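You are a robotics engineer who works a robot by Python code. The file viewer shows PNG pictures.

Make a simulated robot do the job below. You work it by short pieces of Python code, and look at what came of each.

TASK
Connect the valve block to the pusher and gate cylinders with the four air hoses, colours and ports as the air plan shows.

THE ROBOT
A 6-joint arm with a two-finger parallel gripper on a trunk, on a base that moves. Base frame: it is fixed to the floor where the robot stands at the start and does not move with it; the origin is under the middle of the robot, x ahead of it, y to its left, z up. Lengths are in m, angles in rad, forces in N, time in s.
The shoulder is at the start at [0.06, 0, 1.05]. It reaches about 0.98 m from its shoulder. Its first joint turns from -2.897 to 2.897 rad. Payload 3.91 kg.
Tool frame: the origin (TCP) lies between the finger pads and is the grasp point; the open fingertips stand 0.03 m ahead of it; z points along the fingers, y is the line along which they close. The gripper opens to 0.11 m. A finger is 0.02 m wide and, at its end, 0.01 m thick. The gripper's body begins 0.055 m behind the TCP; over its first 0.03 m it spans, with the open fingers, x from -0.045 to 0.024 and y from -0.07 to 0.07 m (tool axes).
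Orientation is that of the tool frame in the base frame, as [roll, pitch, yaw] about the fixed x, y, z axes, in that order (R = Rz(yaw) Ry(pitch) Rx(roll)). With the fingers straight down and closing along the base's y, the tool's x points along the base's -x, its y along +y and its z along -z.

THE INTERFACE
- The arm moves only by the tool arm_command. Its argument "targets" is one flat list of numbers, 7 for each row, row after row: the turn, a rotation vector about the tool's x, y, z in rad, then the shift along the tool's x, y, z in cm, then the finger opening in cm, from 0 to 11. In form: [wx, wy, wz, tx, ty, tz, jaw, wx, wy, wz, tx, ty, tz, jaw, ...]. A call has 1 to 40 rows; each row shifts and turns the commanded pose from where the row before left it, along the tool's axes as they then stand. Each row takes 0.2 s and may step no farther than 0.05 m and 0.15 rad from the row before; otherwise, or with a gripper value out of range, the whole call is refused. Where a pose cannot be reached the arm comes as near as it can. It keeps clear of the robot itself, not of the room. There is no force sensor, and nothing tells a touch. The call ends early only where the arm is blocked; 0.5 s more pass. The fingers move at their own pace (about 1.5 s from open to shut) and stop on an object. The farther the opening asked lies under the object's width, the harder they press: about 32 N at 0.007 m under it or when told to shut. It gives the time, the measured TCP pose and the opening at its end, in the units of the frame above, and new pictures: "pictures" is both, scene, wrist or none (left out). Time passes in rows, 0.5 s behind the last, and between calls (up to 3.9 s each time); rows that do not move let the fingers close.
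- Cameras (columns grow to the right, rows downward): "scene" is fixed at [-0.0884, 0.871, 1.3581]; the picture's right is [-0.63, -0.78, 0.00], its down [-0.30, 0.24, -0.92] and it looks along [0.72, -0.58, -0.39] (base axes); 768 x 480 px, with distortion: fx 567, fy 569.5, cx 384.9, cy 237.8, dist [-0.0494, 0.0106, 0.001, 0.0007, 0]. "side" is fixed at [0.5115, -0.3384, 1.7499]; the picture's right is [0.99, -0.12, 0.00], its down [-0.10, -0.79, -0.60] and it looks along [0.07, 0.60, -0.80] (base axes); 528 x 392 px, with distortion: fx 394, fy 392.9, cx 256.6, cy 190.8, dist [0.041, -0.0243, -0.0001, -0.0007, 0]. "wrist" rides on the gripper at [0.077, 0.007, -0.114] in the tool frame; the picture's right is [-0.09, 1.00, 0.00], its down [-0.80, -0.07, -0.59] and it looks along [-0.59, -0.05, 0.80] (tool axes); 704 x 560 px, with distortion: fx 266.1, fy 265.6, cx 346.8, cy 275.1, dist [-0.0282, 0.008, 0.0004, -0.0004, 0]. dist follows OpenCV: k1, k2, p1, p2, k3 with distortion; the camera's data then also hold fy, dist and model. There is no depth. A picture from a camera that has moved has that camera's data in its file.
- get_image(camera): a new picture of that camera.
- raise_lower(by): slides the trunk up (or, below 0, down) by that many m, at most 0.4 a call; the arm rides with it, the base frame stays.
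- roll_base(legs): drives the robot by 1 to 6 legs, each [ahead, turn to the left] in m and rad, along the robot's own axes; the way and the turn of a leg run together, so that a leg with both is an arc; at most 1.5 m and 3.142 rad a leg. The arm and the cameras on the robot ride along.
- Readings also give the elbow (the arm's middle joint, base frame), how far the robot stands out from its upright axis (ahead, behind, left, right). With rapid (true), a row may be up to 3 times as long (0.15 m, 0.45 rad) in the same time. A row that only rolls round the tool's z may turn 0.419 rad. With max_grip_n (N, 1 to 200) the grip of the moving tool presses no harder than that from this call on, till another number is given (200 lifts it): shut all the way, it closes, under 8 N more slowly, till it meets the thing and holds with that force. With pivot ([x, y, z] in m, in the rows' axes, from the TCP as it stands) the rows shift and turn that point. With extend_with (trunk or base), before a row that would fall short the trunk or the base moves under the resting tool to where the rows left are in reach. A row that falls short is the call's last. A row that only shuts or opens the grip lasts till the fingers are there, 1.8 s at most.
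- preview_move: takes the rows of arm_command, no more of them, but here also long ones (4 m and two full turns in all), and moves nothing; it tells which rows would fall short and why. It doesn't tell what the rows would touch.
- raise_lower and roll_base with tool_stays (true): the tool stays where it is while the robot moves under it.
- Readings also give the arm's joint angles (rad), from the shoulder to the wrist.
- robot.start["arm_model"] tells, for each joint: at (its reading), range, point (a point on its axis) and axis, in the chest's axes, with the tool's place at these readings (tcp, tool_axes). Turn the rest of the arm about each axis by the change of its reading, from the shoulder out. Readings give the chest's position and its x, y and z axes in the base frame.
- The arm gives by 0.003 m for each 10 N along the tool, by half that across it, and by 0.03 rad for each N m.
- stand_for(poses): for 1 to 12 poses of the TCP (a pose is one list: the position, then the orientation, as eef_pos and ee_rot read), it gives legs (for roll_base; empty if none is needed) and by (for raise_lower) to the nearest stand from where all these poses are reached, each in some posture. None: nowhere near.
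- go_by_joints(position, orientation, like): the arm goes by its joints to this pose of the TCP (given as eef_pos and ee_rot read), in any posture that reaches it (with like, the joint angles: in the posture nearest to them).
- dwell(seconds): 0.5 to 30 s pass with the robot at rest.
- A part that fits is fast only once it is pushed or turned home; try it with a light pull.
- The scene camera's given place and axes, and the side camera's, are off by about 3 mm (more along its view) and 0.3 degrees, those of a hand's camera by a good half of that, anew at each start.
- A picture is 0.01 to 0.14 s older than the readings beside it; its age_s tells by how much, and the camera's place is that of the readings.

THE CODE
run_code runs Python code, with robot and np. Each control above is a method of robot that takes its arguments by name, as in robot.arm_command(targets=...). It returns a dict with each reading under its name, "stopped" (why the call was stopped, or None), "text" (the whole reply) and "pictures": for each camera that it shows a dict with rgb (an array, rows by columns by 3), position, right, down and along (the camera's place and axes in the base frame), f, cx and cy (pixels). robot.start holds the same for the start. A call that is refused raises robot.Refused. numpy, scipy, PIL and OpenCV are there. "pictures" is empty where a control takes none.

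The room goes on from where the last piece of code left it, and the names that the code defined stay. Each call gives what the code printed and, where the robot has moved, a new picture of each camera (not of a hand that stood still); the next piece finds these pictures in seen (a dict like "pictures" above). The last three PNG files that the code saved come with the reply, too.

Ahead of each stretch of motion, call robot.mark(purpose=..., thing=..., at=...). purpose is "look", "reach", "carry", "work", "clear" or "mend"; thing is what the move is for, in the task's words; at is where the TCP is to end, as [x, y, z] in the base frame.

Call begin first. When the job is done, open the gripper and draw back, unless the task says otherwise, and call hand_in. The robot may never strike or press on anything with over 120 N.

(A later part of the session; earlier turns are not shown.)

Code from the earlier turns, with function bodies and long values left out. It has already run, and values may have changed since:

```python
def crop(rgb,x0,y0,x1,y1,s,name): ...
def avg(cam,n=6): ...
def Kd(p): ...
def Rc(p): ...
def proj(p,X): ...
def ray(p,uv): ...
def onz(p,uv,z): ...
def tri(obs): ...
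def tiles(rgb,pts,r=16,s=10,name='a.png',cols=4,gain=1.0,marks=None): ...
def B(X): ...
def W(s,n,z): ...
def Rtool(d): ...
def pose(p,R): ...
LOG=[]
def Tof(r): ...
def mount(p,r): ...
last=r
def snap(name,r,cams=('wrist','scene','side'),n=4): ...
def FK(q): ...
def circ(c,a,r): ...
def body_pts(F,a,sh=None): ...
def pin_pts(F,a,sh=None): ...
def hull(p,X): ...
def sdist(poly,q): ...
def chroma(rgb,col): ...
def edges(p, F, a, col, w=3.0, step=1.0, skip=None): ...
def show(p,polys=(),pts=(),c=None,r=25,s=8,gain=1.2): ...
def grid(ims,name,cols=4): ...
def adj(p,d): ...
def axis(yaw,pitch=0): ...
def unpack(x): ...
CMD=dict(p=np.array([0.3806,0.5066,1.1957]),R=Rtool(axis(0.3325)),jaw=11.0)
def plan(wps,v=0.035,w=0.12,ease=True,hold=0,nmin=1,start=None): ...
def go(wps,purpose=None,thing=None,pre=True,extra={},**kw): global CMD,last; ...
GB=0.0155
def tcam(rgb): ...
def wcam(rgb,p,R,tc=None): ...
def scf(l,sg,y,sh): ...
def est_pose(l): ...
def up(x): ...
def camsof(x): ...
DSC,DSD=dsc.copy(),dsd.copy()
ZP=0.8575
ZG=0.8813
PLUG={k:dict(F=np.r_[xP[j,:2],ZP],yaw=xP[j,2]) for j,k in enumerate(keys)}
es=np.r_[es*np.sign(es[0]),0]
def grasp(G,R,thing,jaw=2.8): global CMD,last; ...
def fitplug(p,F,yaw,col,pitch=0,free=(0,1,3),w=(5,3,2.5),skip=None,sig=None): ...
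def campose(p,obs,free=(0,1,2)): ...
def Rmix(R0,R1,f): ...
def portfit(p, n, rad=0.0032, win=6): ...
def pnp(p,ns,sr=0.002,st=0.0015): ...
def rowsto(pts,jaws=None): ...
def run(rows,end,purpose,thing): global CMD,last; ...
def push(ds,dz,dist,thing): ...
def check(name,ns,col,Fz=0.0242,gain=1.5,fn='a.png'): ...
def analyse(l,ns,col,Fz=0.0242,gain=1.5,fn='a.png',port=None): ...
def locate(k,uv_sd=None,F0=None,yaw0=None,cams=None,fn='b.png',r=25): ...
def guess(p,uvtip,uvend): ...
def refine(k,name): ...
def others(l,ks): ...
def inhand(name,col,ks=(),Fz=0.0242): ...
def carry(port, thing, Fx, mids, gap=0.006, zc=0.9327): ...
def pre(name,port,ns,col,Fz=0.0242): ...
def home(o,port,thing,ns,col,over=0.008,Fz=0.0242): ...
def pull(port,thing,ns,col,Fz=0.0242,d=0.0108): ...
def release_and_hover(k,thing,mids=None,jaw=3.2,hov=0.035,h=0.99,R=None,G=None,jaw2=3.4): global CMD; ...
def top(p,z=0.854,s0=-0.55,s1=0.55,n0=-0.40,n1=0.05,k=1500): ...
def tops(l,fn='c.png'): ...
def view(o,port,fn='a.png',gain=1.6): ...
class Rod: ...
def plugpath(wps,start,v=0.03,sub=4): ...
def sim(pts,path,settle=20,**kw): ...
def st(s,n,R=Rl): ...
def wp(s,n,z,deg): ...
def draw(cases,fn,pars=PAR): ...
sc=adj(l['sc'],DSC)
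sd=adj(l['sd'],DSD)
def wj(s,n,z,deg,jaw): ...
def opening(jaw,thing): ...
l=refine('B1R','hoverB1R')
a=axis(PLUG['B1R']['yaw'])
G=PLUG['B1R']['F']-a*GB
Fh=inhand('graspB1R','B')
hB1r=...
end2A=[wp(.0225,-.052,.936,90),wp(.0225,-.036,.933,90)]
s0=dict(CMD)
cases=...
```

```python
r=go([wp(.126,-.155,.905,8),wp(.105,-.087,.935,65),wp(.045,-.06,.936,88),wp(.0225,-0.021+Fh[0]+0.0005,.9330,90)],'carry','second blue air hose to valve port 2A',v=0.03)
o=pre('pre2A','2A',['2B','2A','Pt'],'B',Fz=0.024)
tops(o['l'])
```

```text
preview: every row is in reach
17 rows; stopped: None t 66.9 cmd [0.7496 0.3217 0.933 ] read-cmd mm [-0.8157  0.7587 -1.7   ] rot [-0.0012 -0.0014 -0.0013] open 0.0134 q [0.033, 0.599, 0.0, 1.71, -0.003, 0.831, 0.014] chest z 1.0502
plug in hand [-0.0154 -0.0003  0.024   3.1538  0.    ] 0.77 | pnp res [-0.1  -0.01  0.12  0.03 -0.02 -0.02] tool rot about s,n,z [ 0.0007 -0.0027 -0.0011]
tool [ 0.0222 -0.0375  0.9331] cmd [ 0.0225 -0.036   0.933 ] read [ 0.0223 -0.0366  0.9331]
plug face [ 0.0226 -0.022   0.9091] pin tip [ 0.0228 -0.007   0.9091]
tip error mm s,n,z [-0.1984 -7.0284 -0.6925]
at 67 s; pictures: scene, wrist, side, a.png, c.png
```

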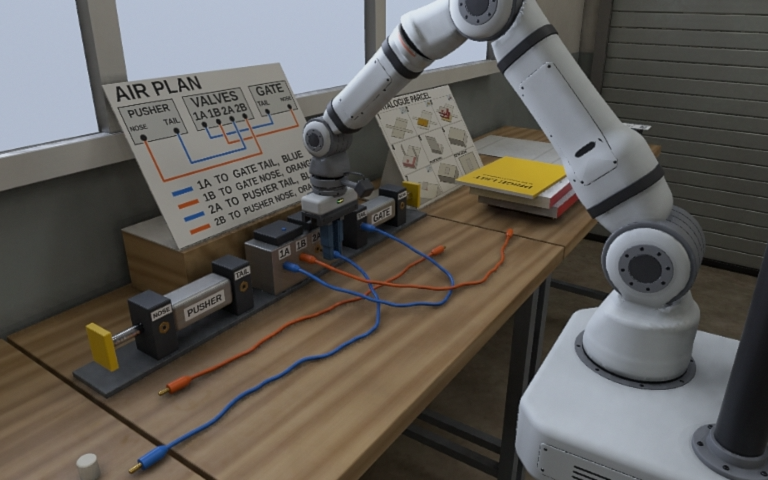

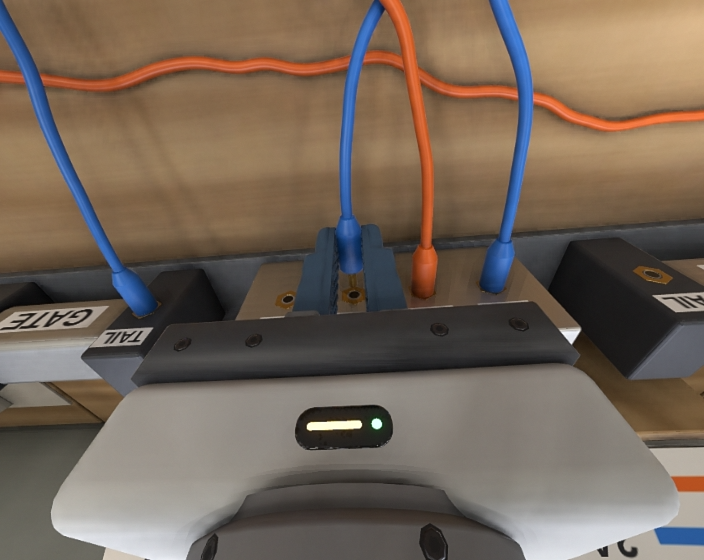

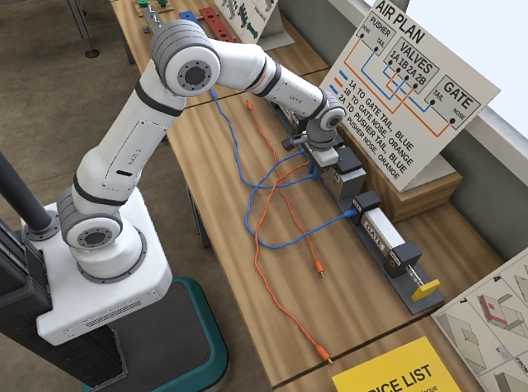

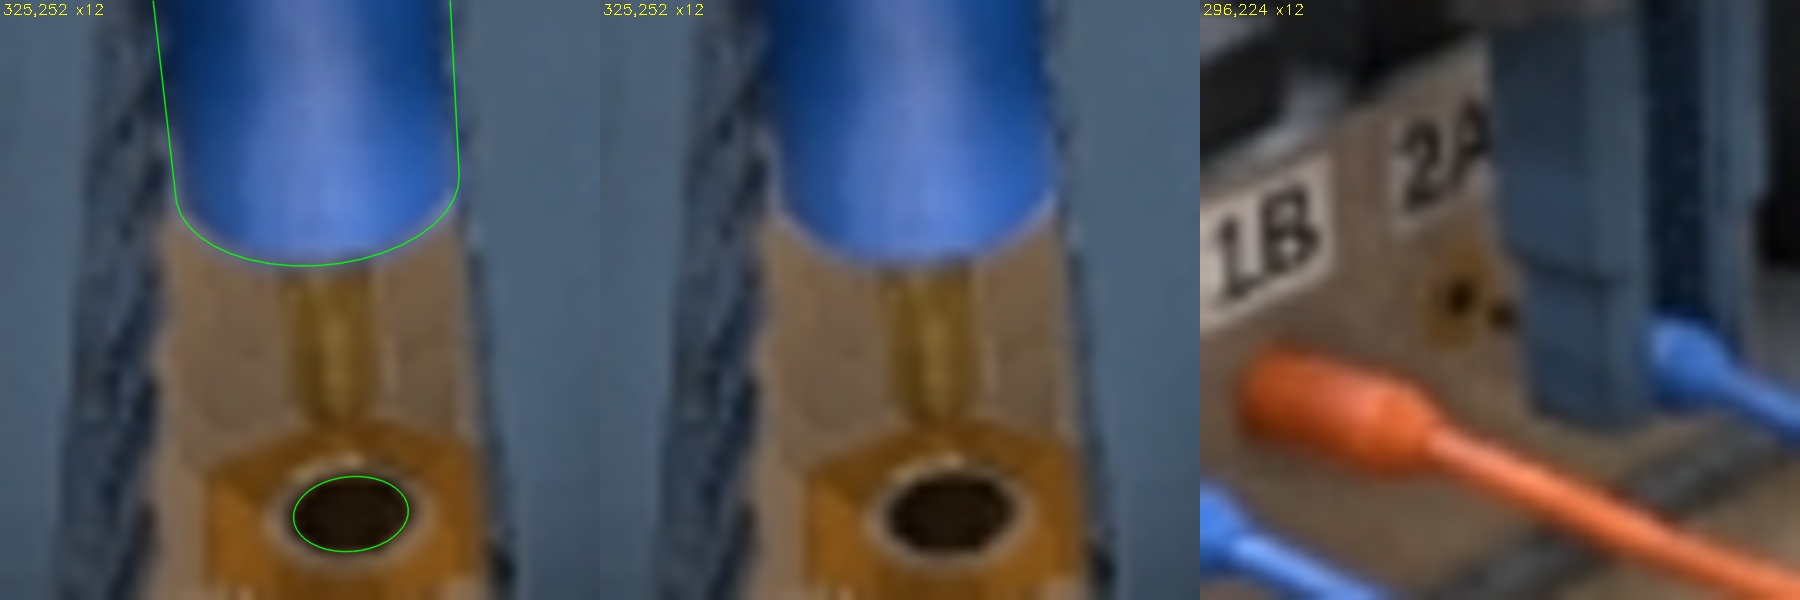

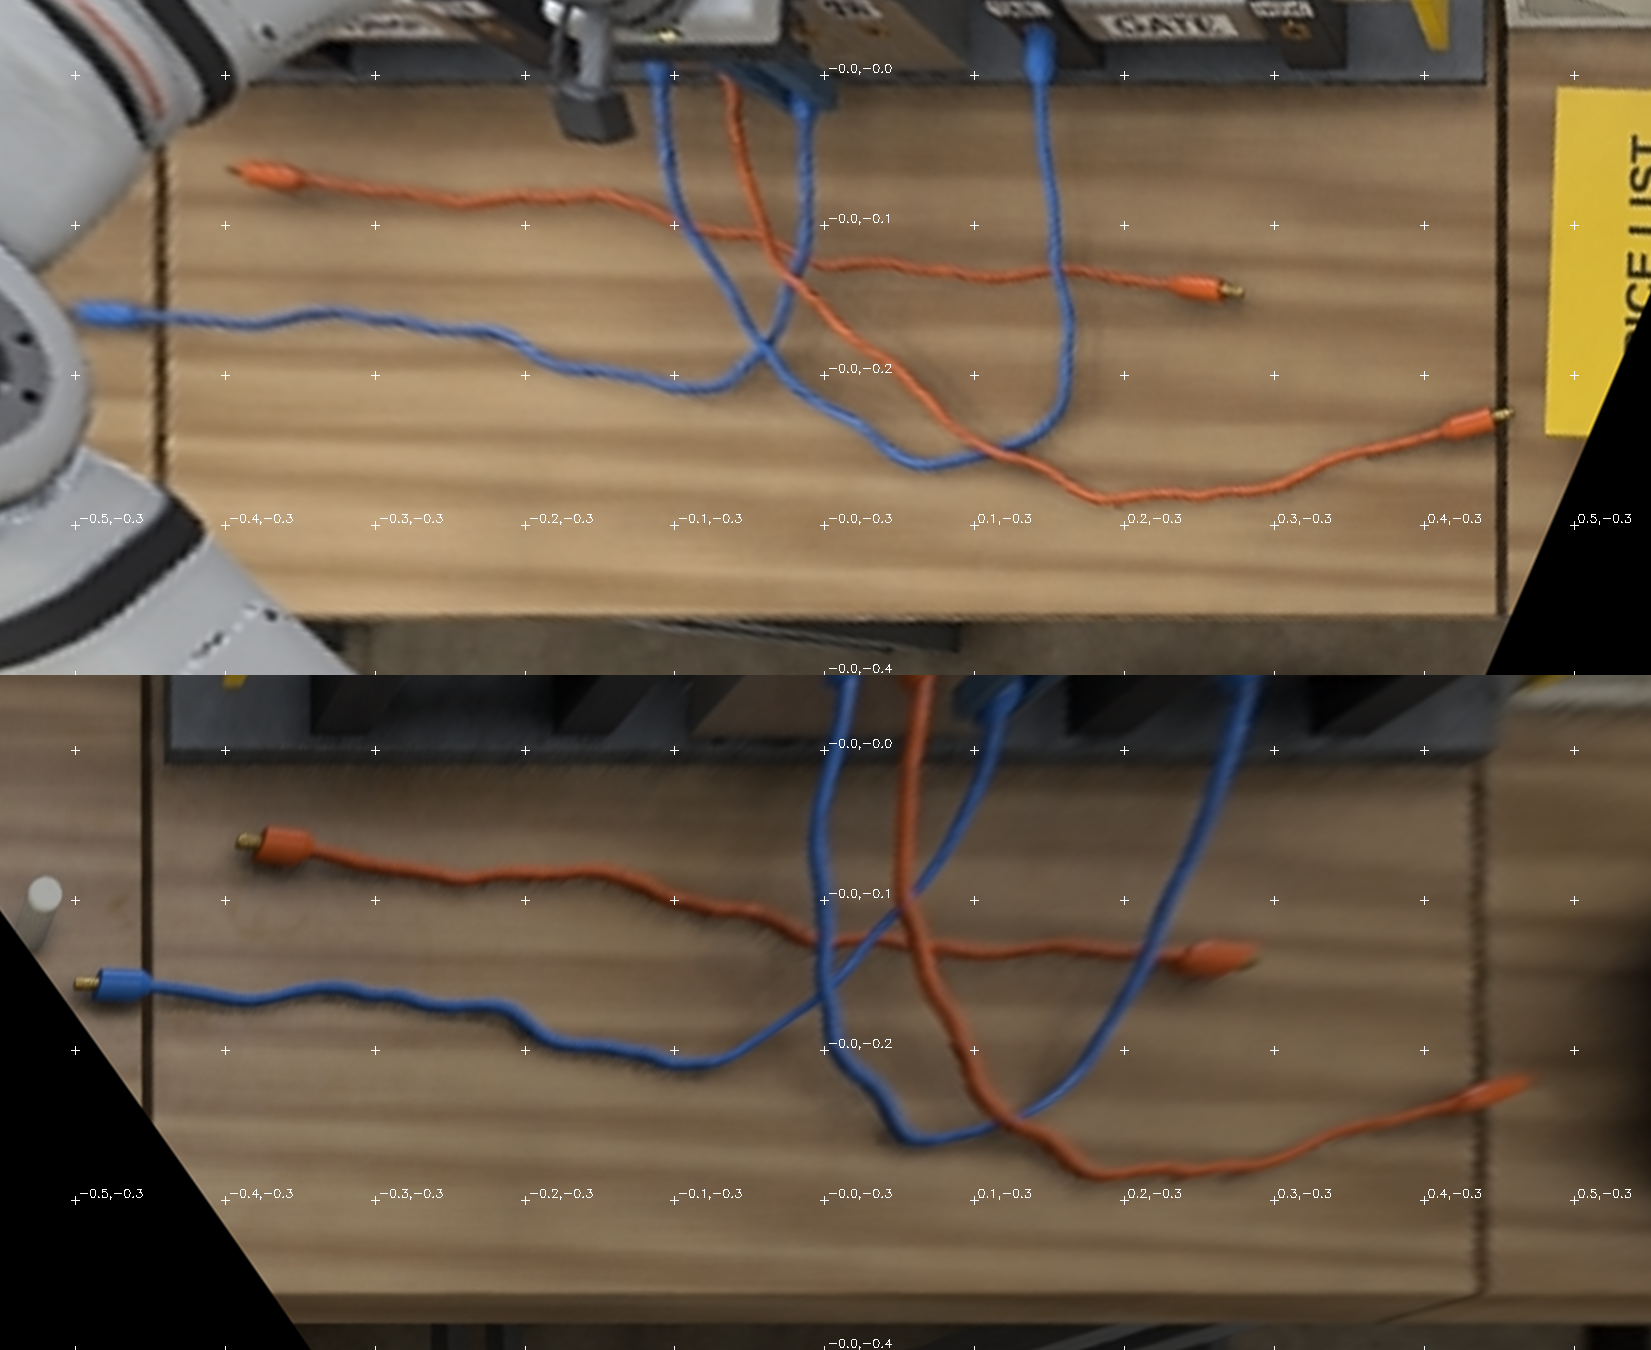

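```python
o2=home(o,'2A','second blue air hose into valve port 2A',['2B','Pt'],'B',Fz=0.024)
```

```text
stopped: None t 68.9 cmd [ 0.0227 -0.0054  0.9337] read-cmd s,n,z mm [ 0.2 -7.3  0.5] rot [-0.0058  0.0139 -0.0013] open 0.0134
plug in hand [-0.0149 -0.0002  0.024   3.1468  0.    ] 0.72 | pnp res [ 0.01  0.03  0.   -0.04] tool rot about s,n,z [-0.0162 -0.0014 -0.0009]
tool [ 0.0224 -0.0149  0.9346] cmd [ 0.0227 -0.0054  0.9337] read [ 0.0238 -0.0134  0.9344]
plug face [ 0.0227 -0.0003  0.9103] pin tip [0.0228 0.0147 0.9101]
at 69 s; pictures: scene, wrist, side, a.png
```

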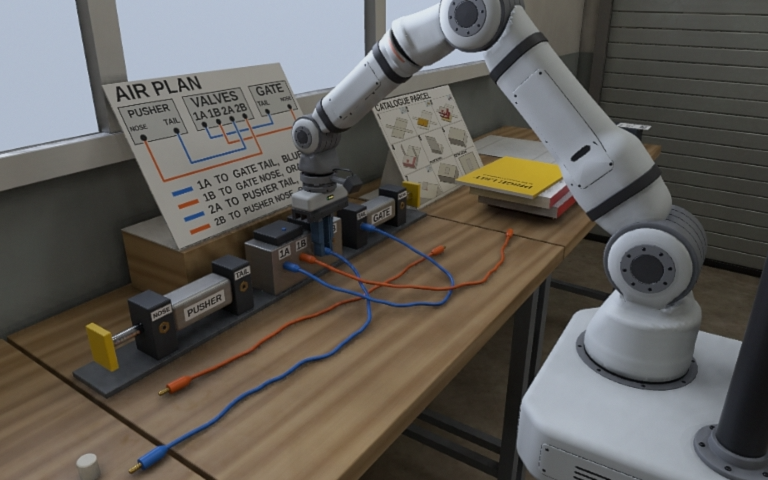

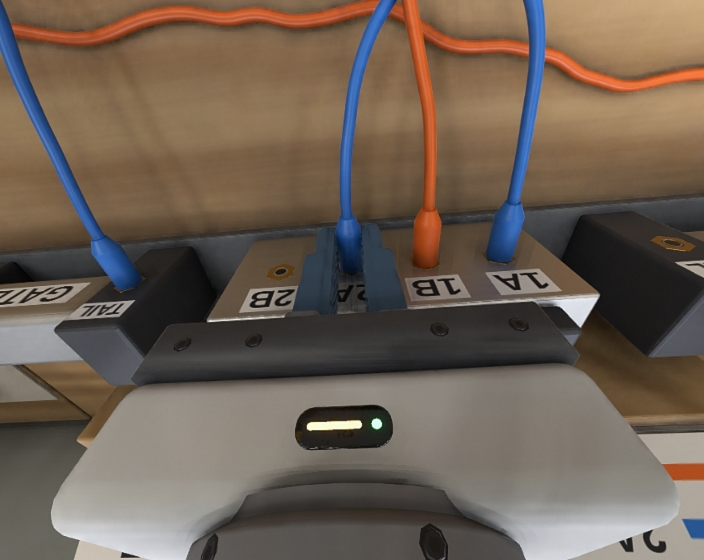

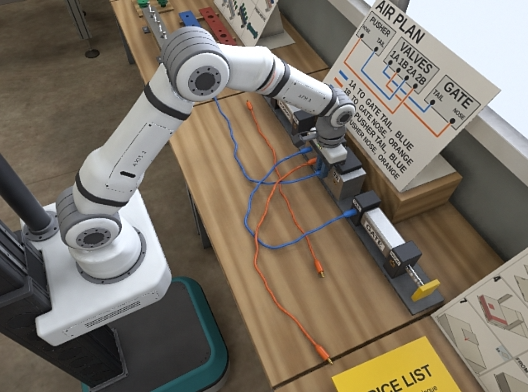

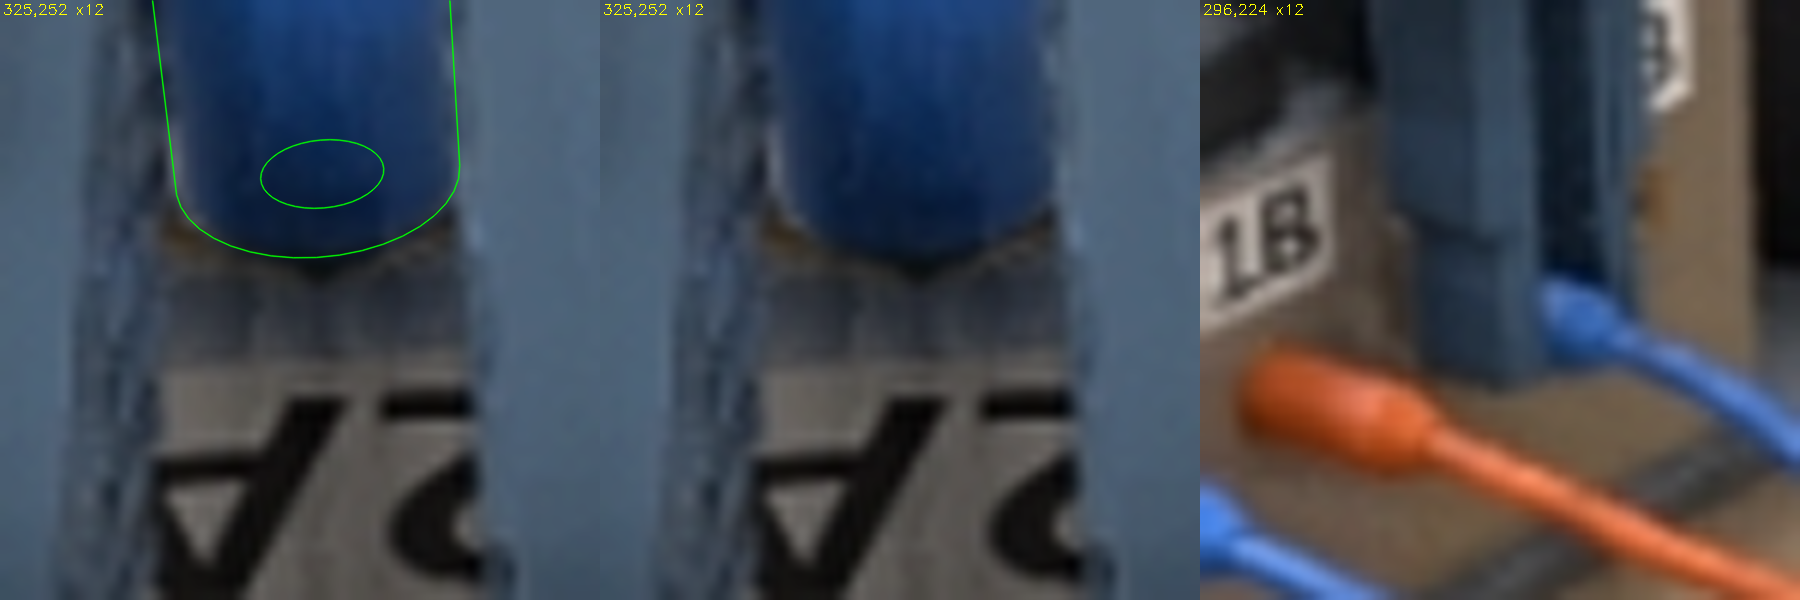

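```python
o3=pull('2A','second blue air hose in valve port 2A',['2B','Pt'],'B',Fz=0.024)
l=LOG[-1];sc=adj(l['sc'],DSC)
F0,y0=guess(sc,(132,469),(167,448));locate('B1L',F0=F0,yaw0=y0,cams=[sc],r=30)
```

```text
stopped: None t 69.7 cmd [ 0.0227 -0.0162  0.9337] read-cmd s,n,z mm [-0.7  2.1 -0.1] rot [ 0.0014 -0.0069 -0.0003] open 0.0134
plug in hand [-0.0151 -0.0008  0.024   3.1677  0.    ] 0.65 | pnp res [ 0.    0.01  0.   -0.03] tool rot about s,n,z [ 0.0071 -0.     -0.0002]
tool [ 0.0225 -0.0154  0.934 ] cmd [ 0.0227 -0.0162  0.9337] read [ 0.0233 -0.0138  0.9346]
plug face [ 0.0233 -0.0001  0.9101] pin tip [0.0237 0.0149 0.9102]
B1L [0.4872 0.7731 0.8575] [-0.4848 -0.1595  0.8575] yaw 1.8331800948626364 rel. bench deg 178.5 rms 0.40886668162910533
at 70 s; pictures: scene, wrist, side, a.png, b.png
```

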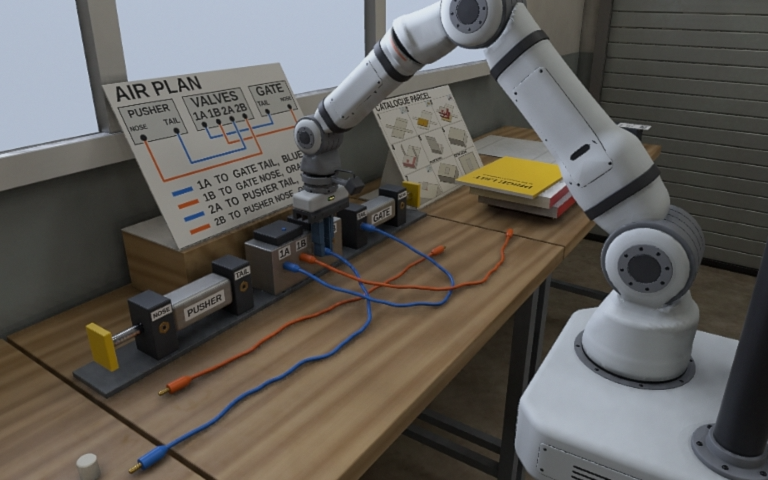

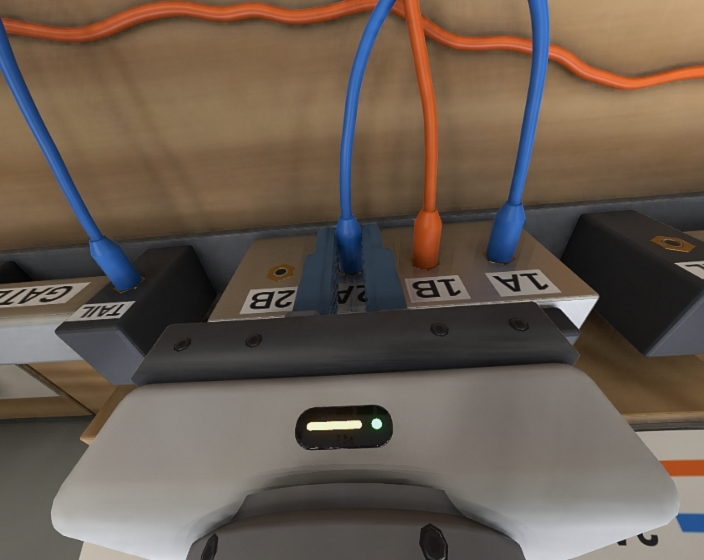

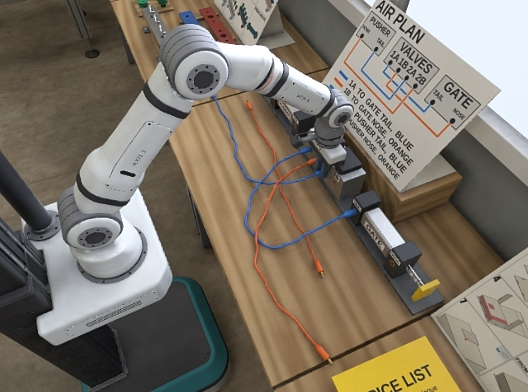

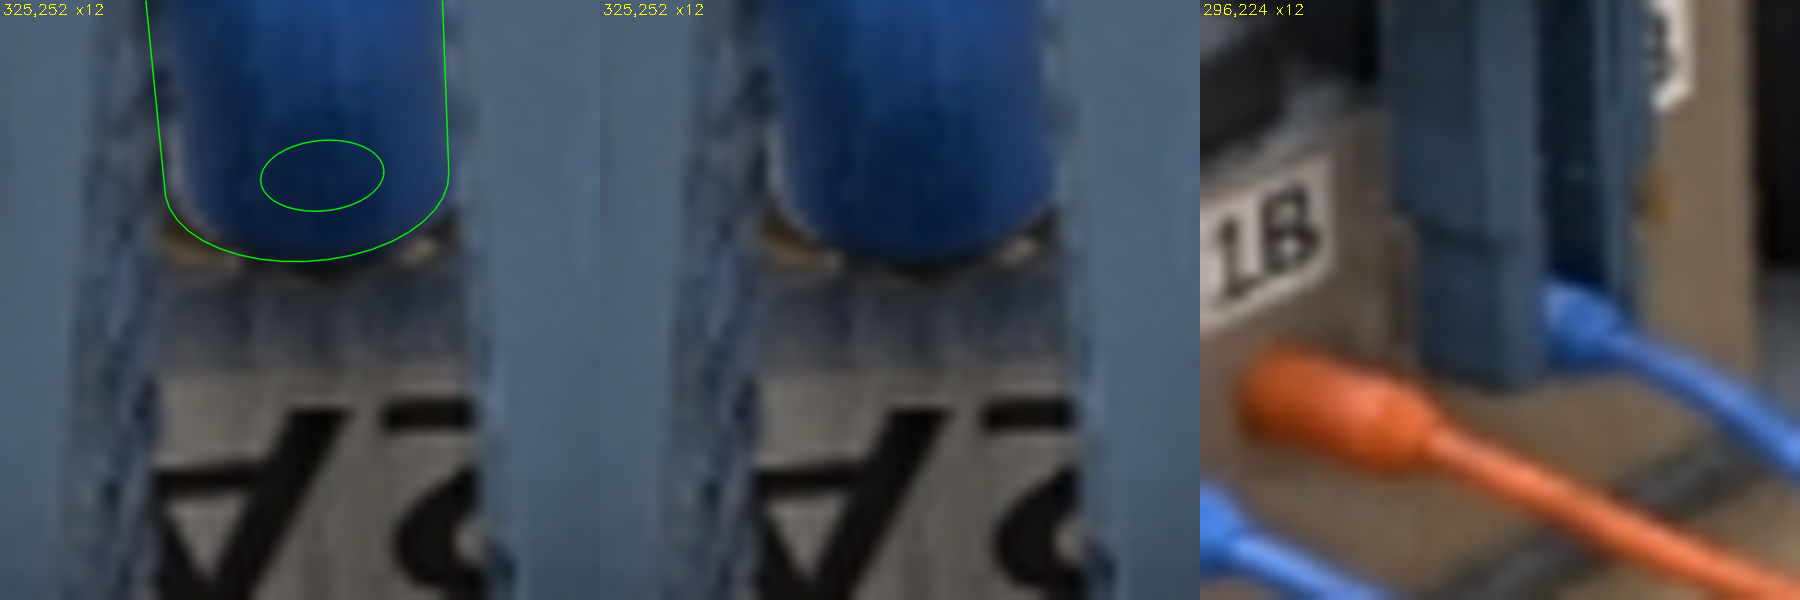

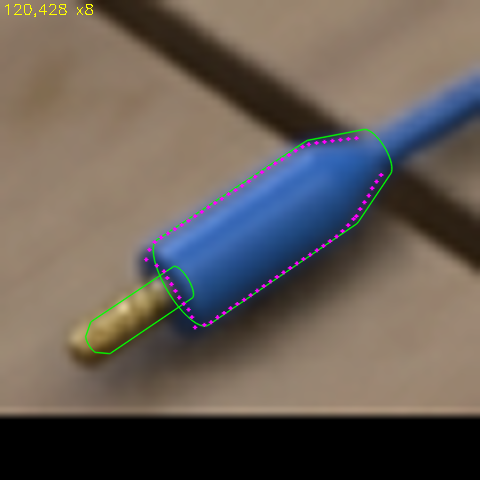

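```python
r=release_and_hover('B1L',('second blue air hose in valve port 2A','second blue air hose, left plug'),jaw=3.0,jaw2=3.0)
l=refine('B1L','hoverB1L2')
```

```text
stopped: None t 70.4 cmd [ 0.0227 -0.0162  0.9337] read-cmd s,n,z mm [ 0.3 -0.3  1.3] rot [-0.0041 -0.0023 -0.0003] open 0.0306
preview: every row is in reach
16 rows; stopped: None t 74.1 cmd [0.4912 0.7581 0.9163] read-cmd mm [-0.7064  0.1885 -0.2   ] rot [-0.0031 -0.0002  0.0034] open 0.0306 q [-0.81, 0.852, 0.0, 1.281, -0.003, 1.011, -0.689] chest z 1.0496
B1L [0.4872 0.7781 0.8575] [-0.4896 -0.158   0.8575] yaw 1.8243467018000683 rel. bench deg 178.0 rms 0.16260283439847795
change mm [-0.0166  5.0467  0.    ] yaw -0.00883339306256814 read-cmd [-0.3425 -0.9958 -0.2905]
at 74 s; pictures: scene, wrist, side, b.png
```

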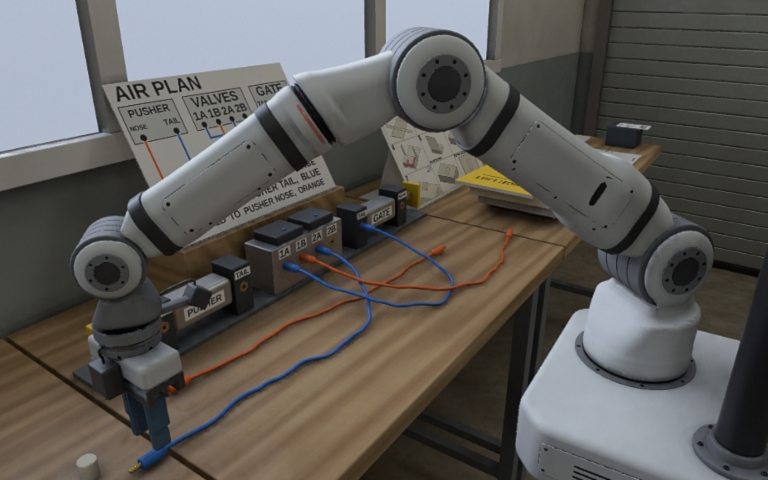

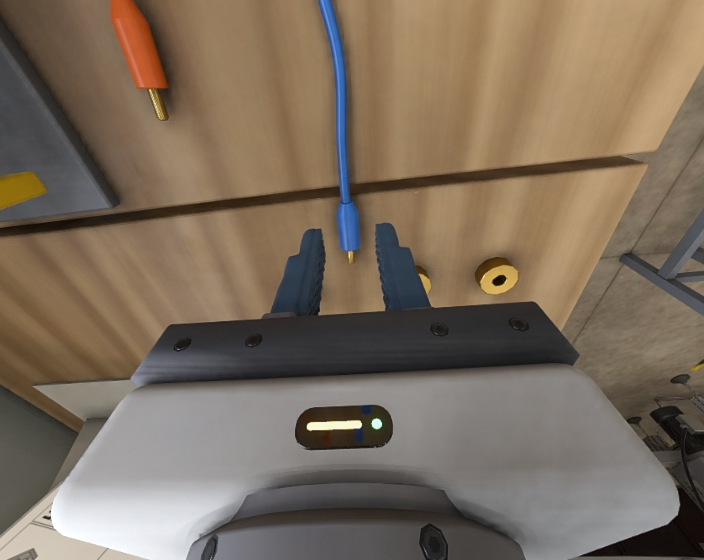

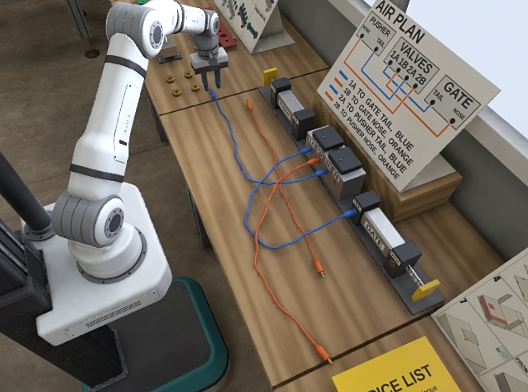

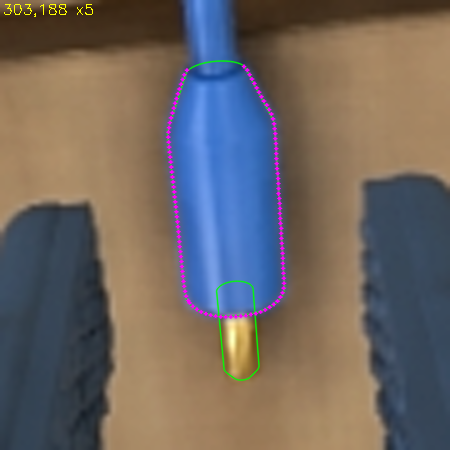

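```python
a=axis(PLUG['B1L']['yaw']);G=PLUG['B1L']['F']-a*GB;G[2]=ZG-0.0001
grasp(G,Rtool(a),'second blue air hose, left plug',jaw=2.6)
Fh=inhand('graspB1L2','B')
```

```text
stopped: None cmd [0.4911 0.7631 0.8812] read-cmd mm [-0.3574 -1.6233 -1.    ] rot [-0.004  -0.0004  0.0012] open 0.0134
in hand [-0.0154 -0.0001  0.0242  3.1382  0.    ] 0.6179305503023814 read-cmd [ 1.1075 -1.8153 -0.6961]
at 76 s; pictures: scene, wrist, side, a.png
```

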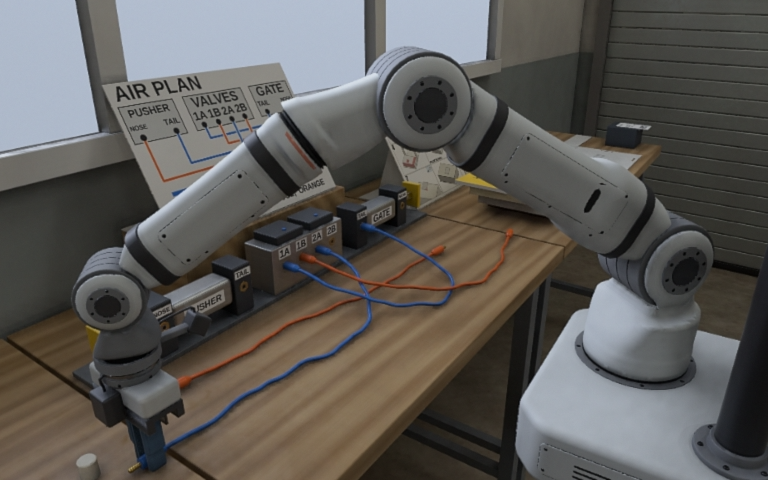

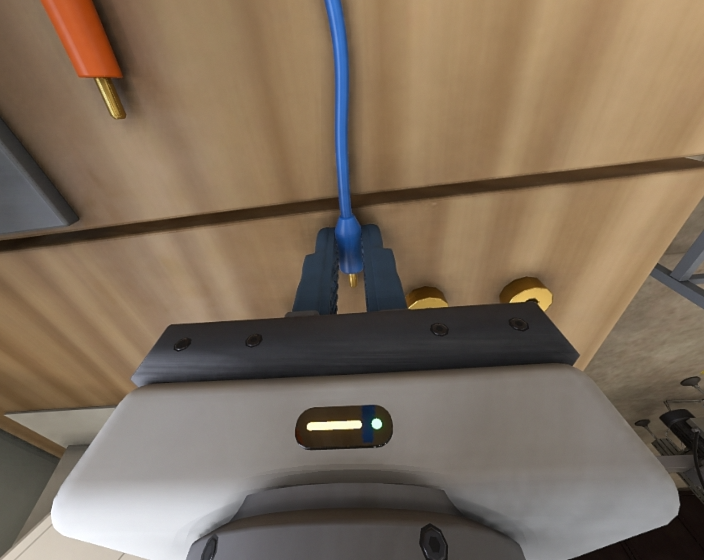

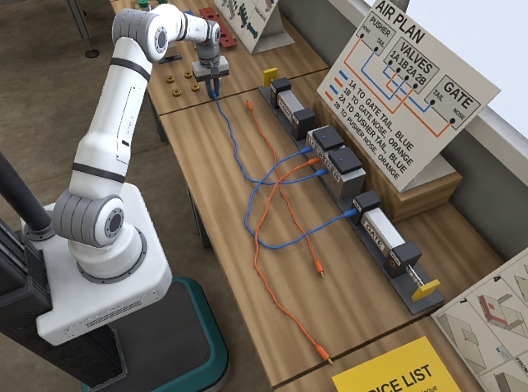

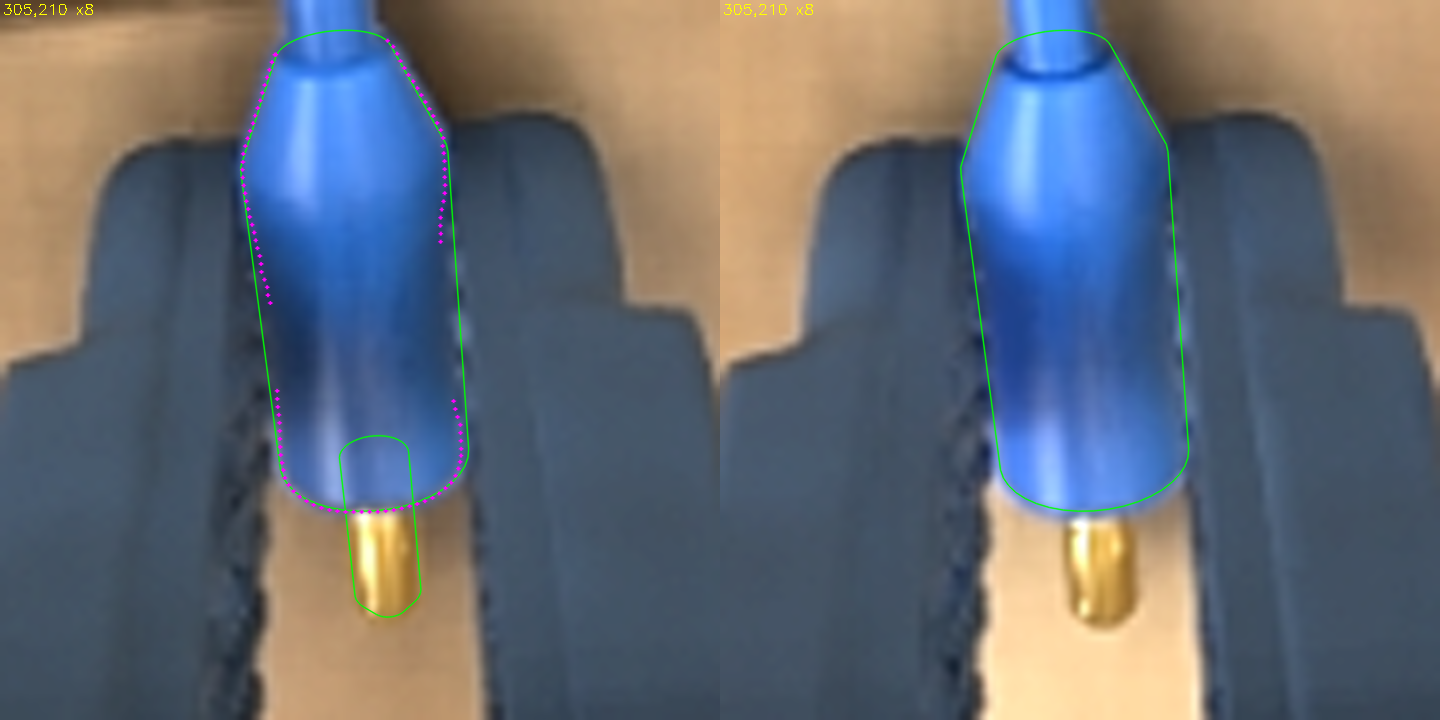

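```python
r=carry('Pt','second blue air hose to pusher tail port',Fh[0],[(-0.35,-0.105,0.955,0.62)],zc=0.9333)
o=pre('prePt','Pt',['2B','Pt','Pn'],'B',Fz=0.0237)
tops(o['l'])
```

```text
preview: every row is in reach
19 rows; stopped: None t 80.3 cmd [0.6955 0.5065 0.9333] read-cmd mm [-0.3317  0.5115  0.7   ] rot [ 0.0003 -0.003   0.0017] open 0.0134 q [-0.297, 0.67, 0.0, 1.574, -0.002, 0.895, 0.34] chest z 1.0496
plug in hand [-0.0152 -0.0002  0.0237  3.1401  0.    ] 0.58 | pnp res [-0.06 -0.02  0.13  0.05 -0.07 -0.04] tool rot about s,n,z [ 0.0024 -0.0016  0.0004]
tool [-0.17   -0.0366  0.9344] cmd [-0.17   -0.0354  0.9333] read [-0.1697 -0.0356  0.9348]
plug face [-0.1698 -0.0213  0.9108] pin tip [-0.1698 -0.0063  0.9108]
tip error mm s,n,z [ 0.0449 -6.3314  0.9858]
at 80 s; pictures: scene, wrist, side, a.png, c.png
```

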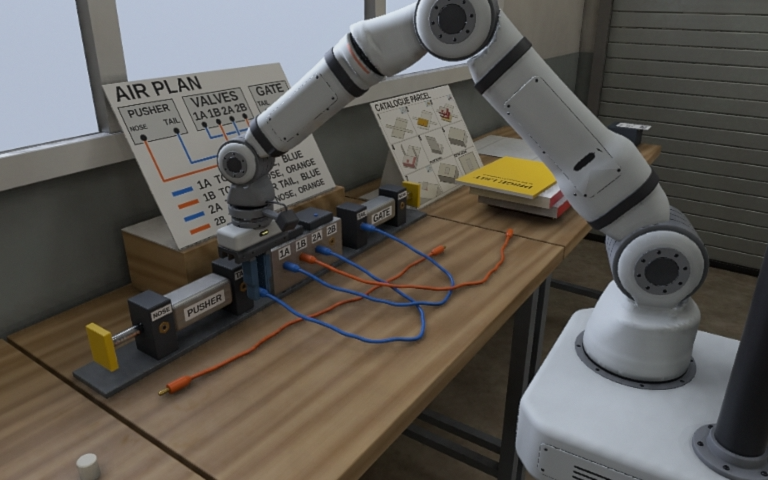

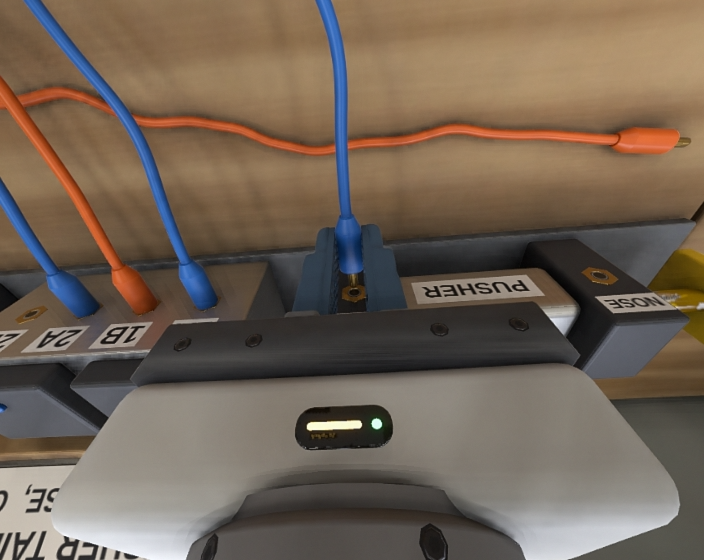

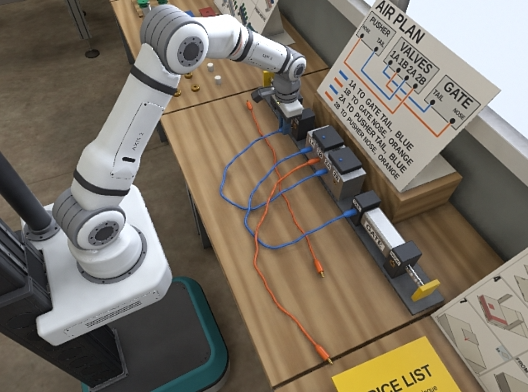

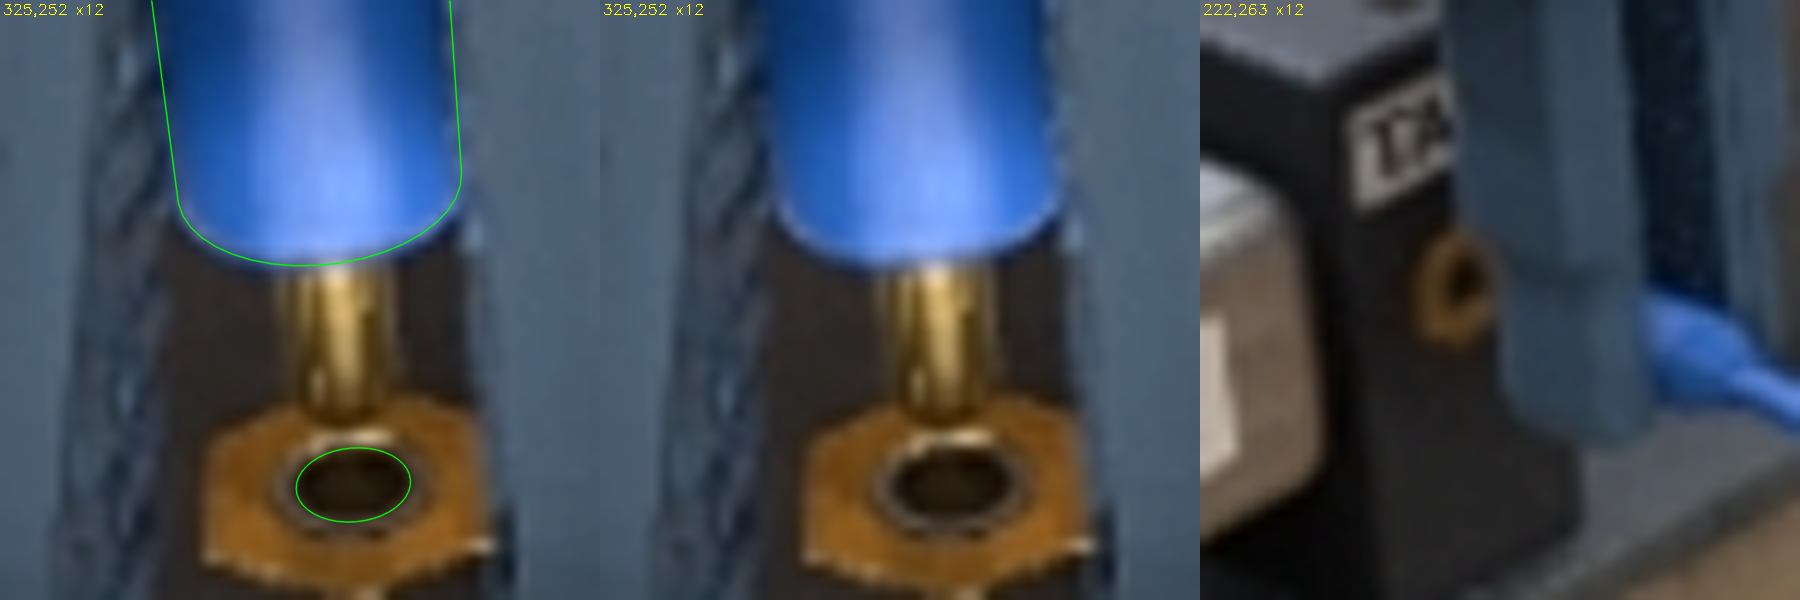

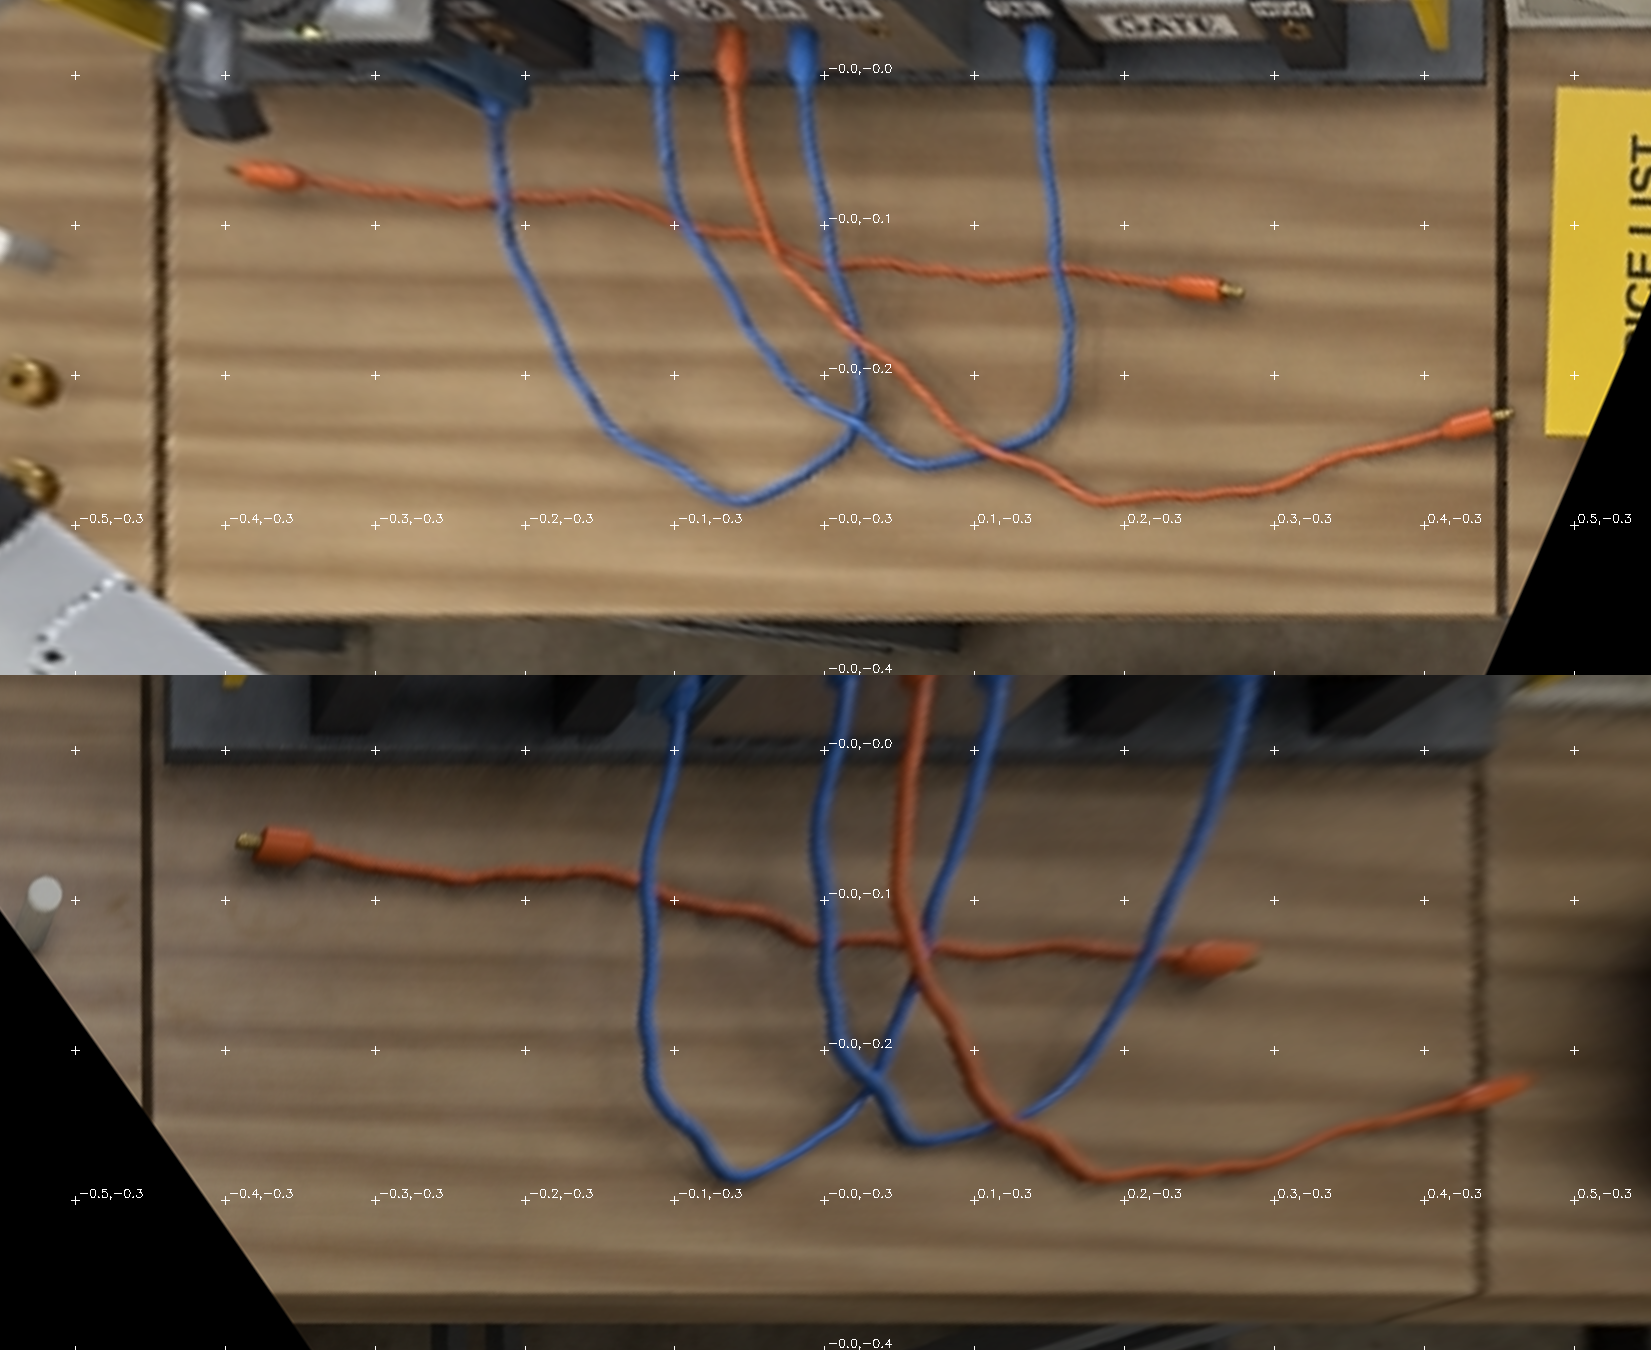

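```python
o['err'][2]=0.0006
o2=home(o,'Pt','second blue air hose into pusher tail port',['2B','Pn'],'B',Fz=0.024)
```

```text
stopped: None t 82.4 cmd [-0.17   -0.0056  0.9327] read-cmd s,n,z mm [ 0.6 -6.2  0.3] rot [-0.0016  0.011   0.0017] open 0.0134
plug in hand [-0.015  -0.0008  0.024   3.1635  0.    ] 0.54 | pnp res [ 0.03  0.43 -0.02 -0.38] tool rot about s,n,z [-0.0117 -0.0047  0.0086]
tool [-0.1706 -0.0122  0.9331] cmd [-0.17   -0.0056  0.9327] read [-0.1693 -0.0122  0.933 ]
plug face [-0.1698  0.0025  0.909 ] pin tip [-0.1696  0.0175  0.9088]
at 82 s; pictures: scene, wrist, side, a.png
```

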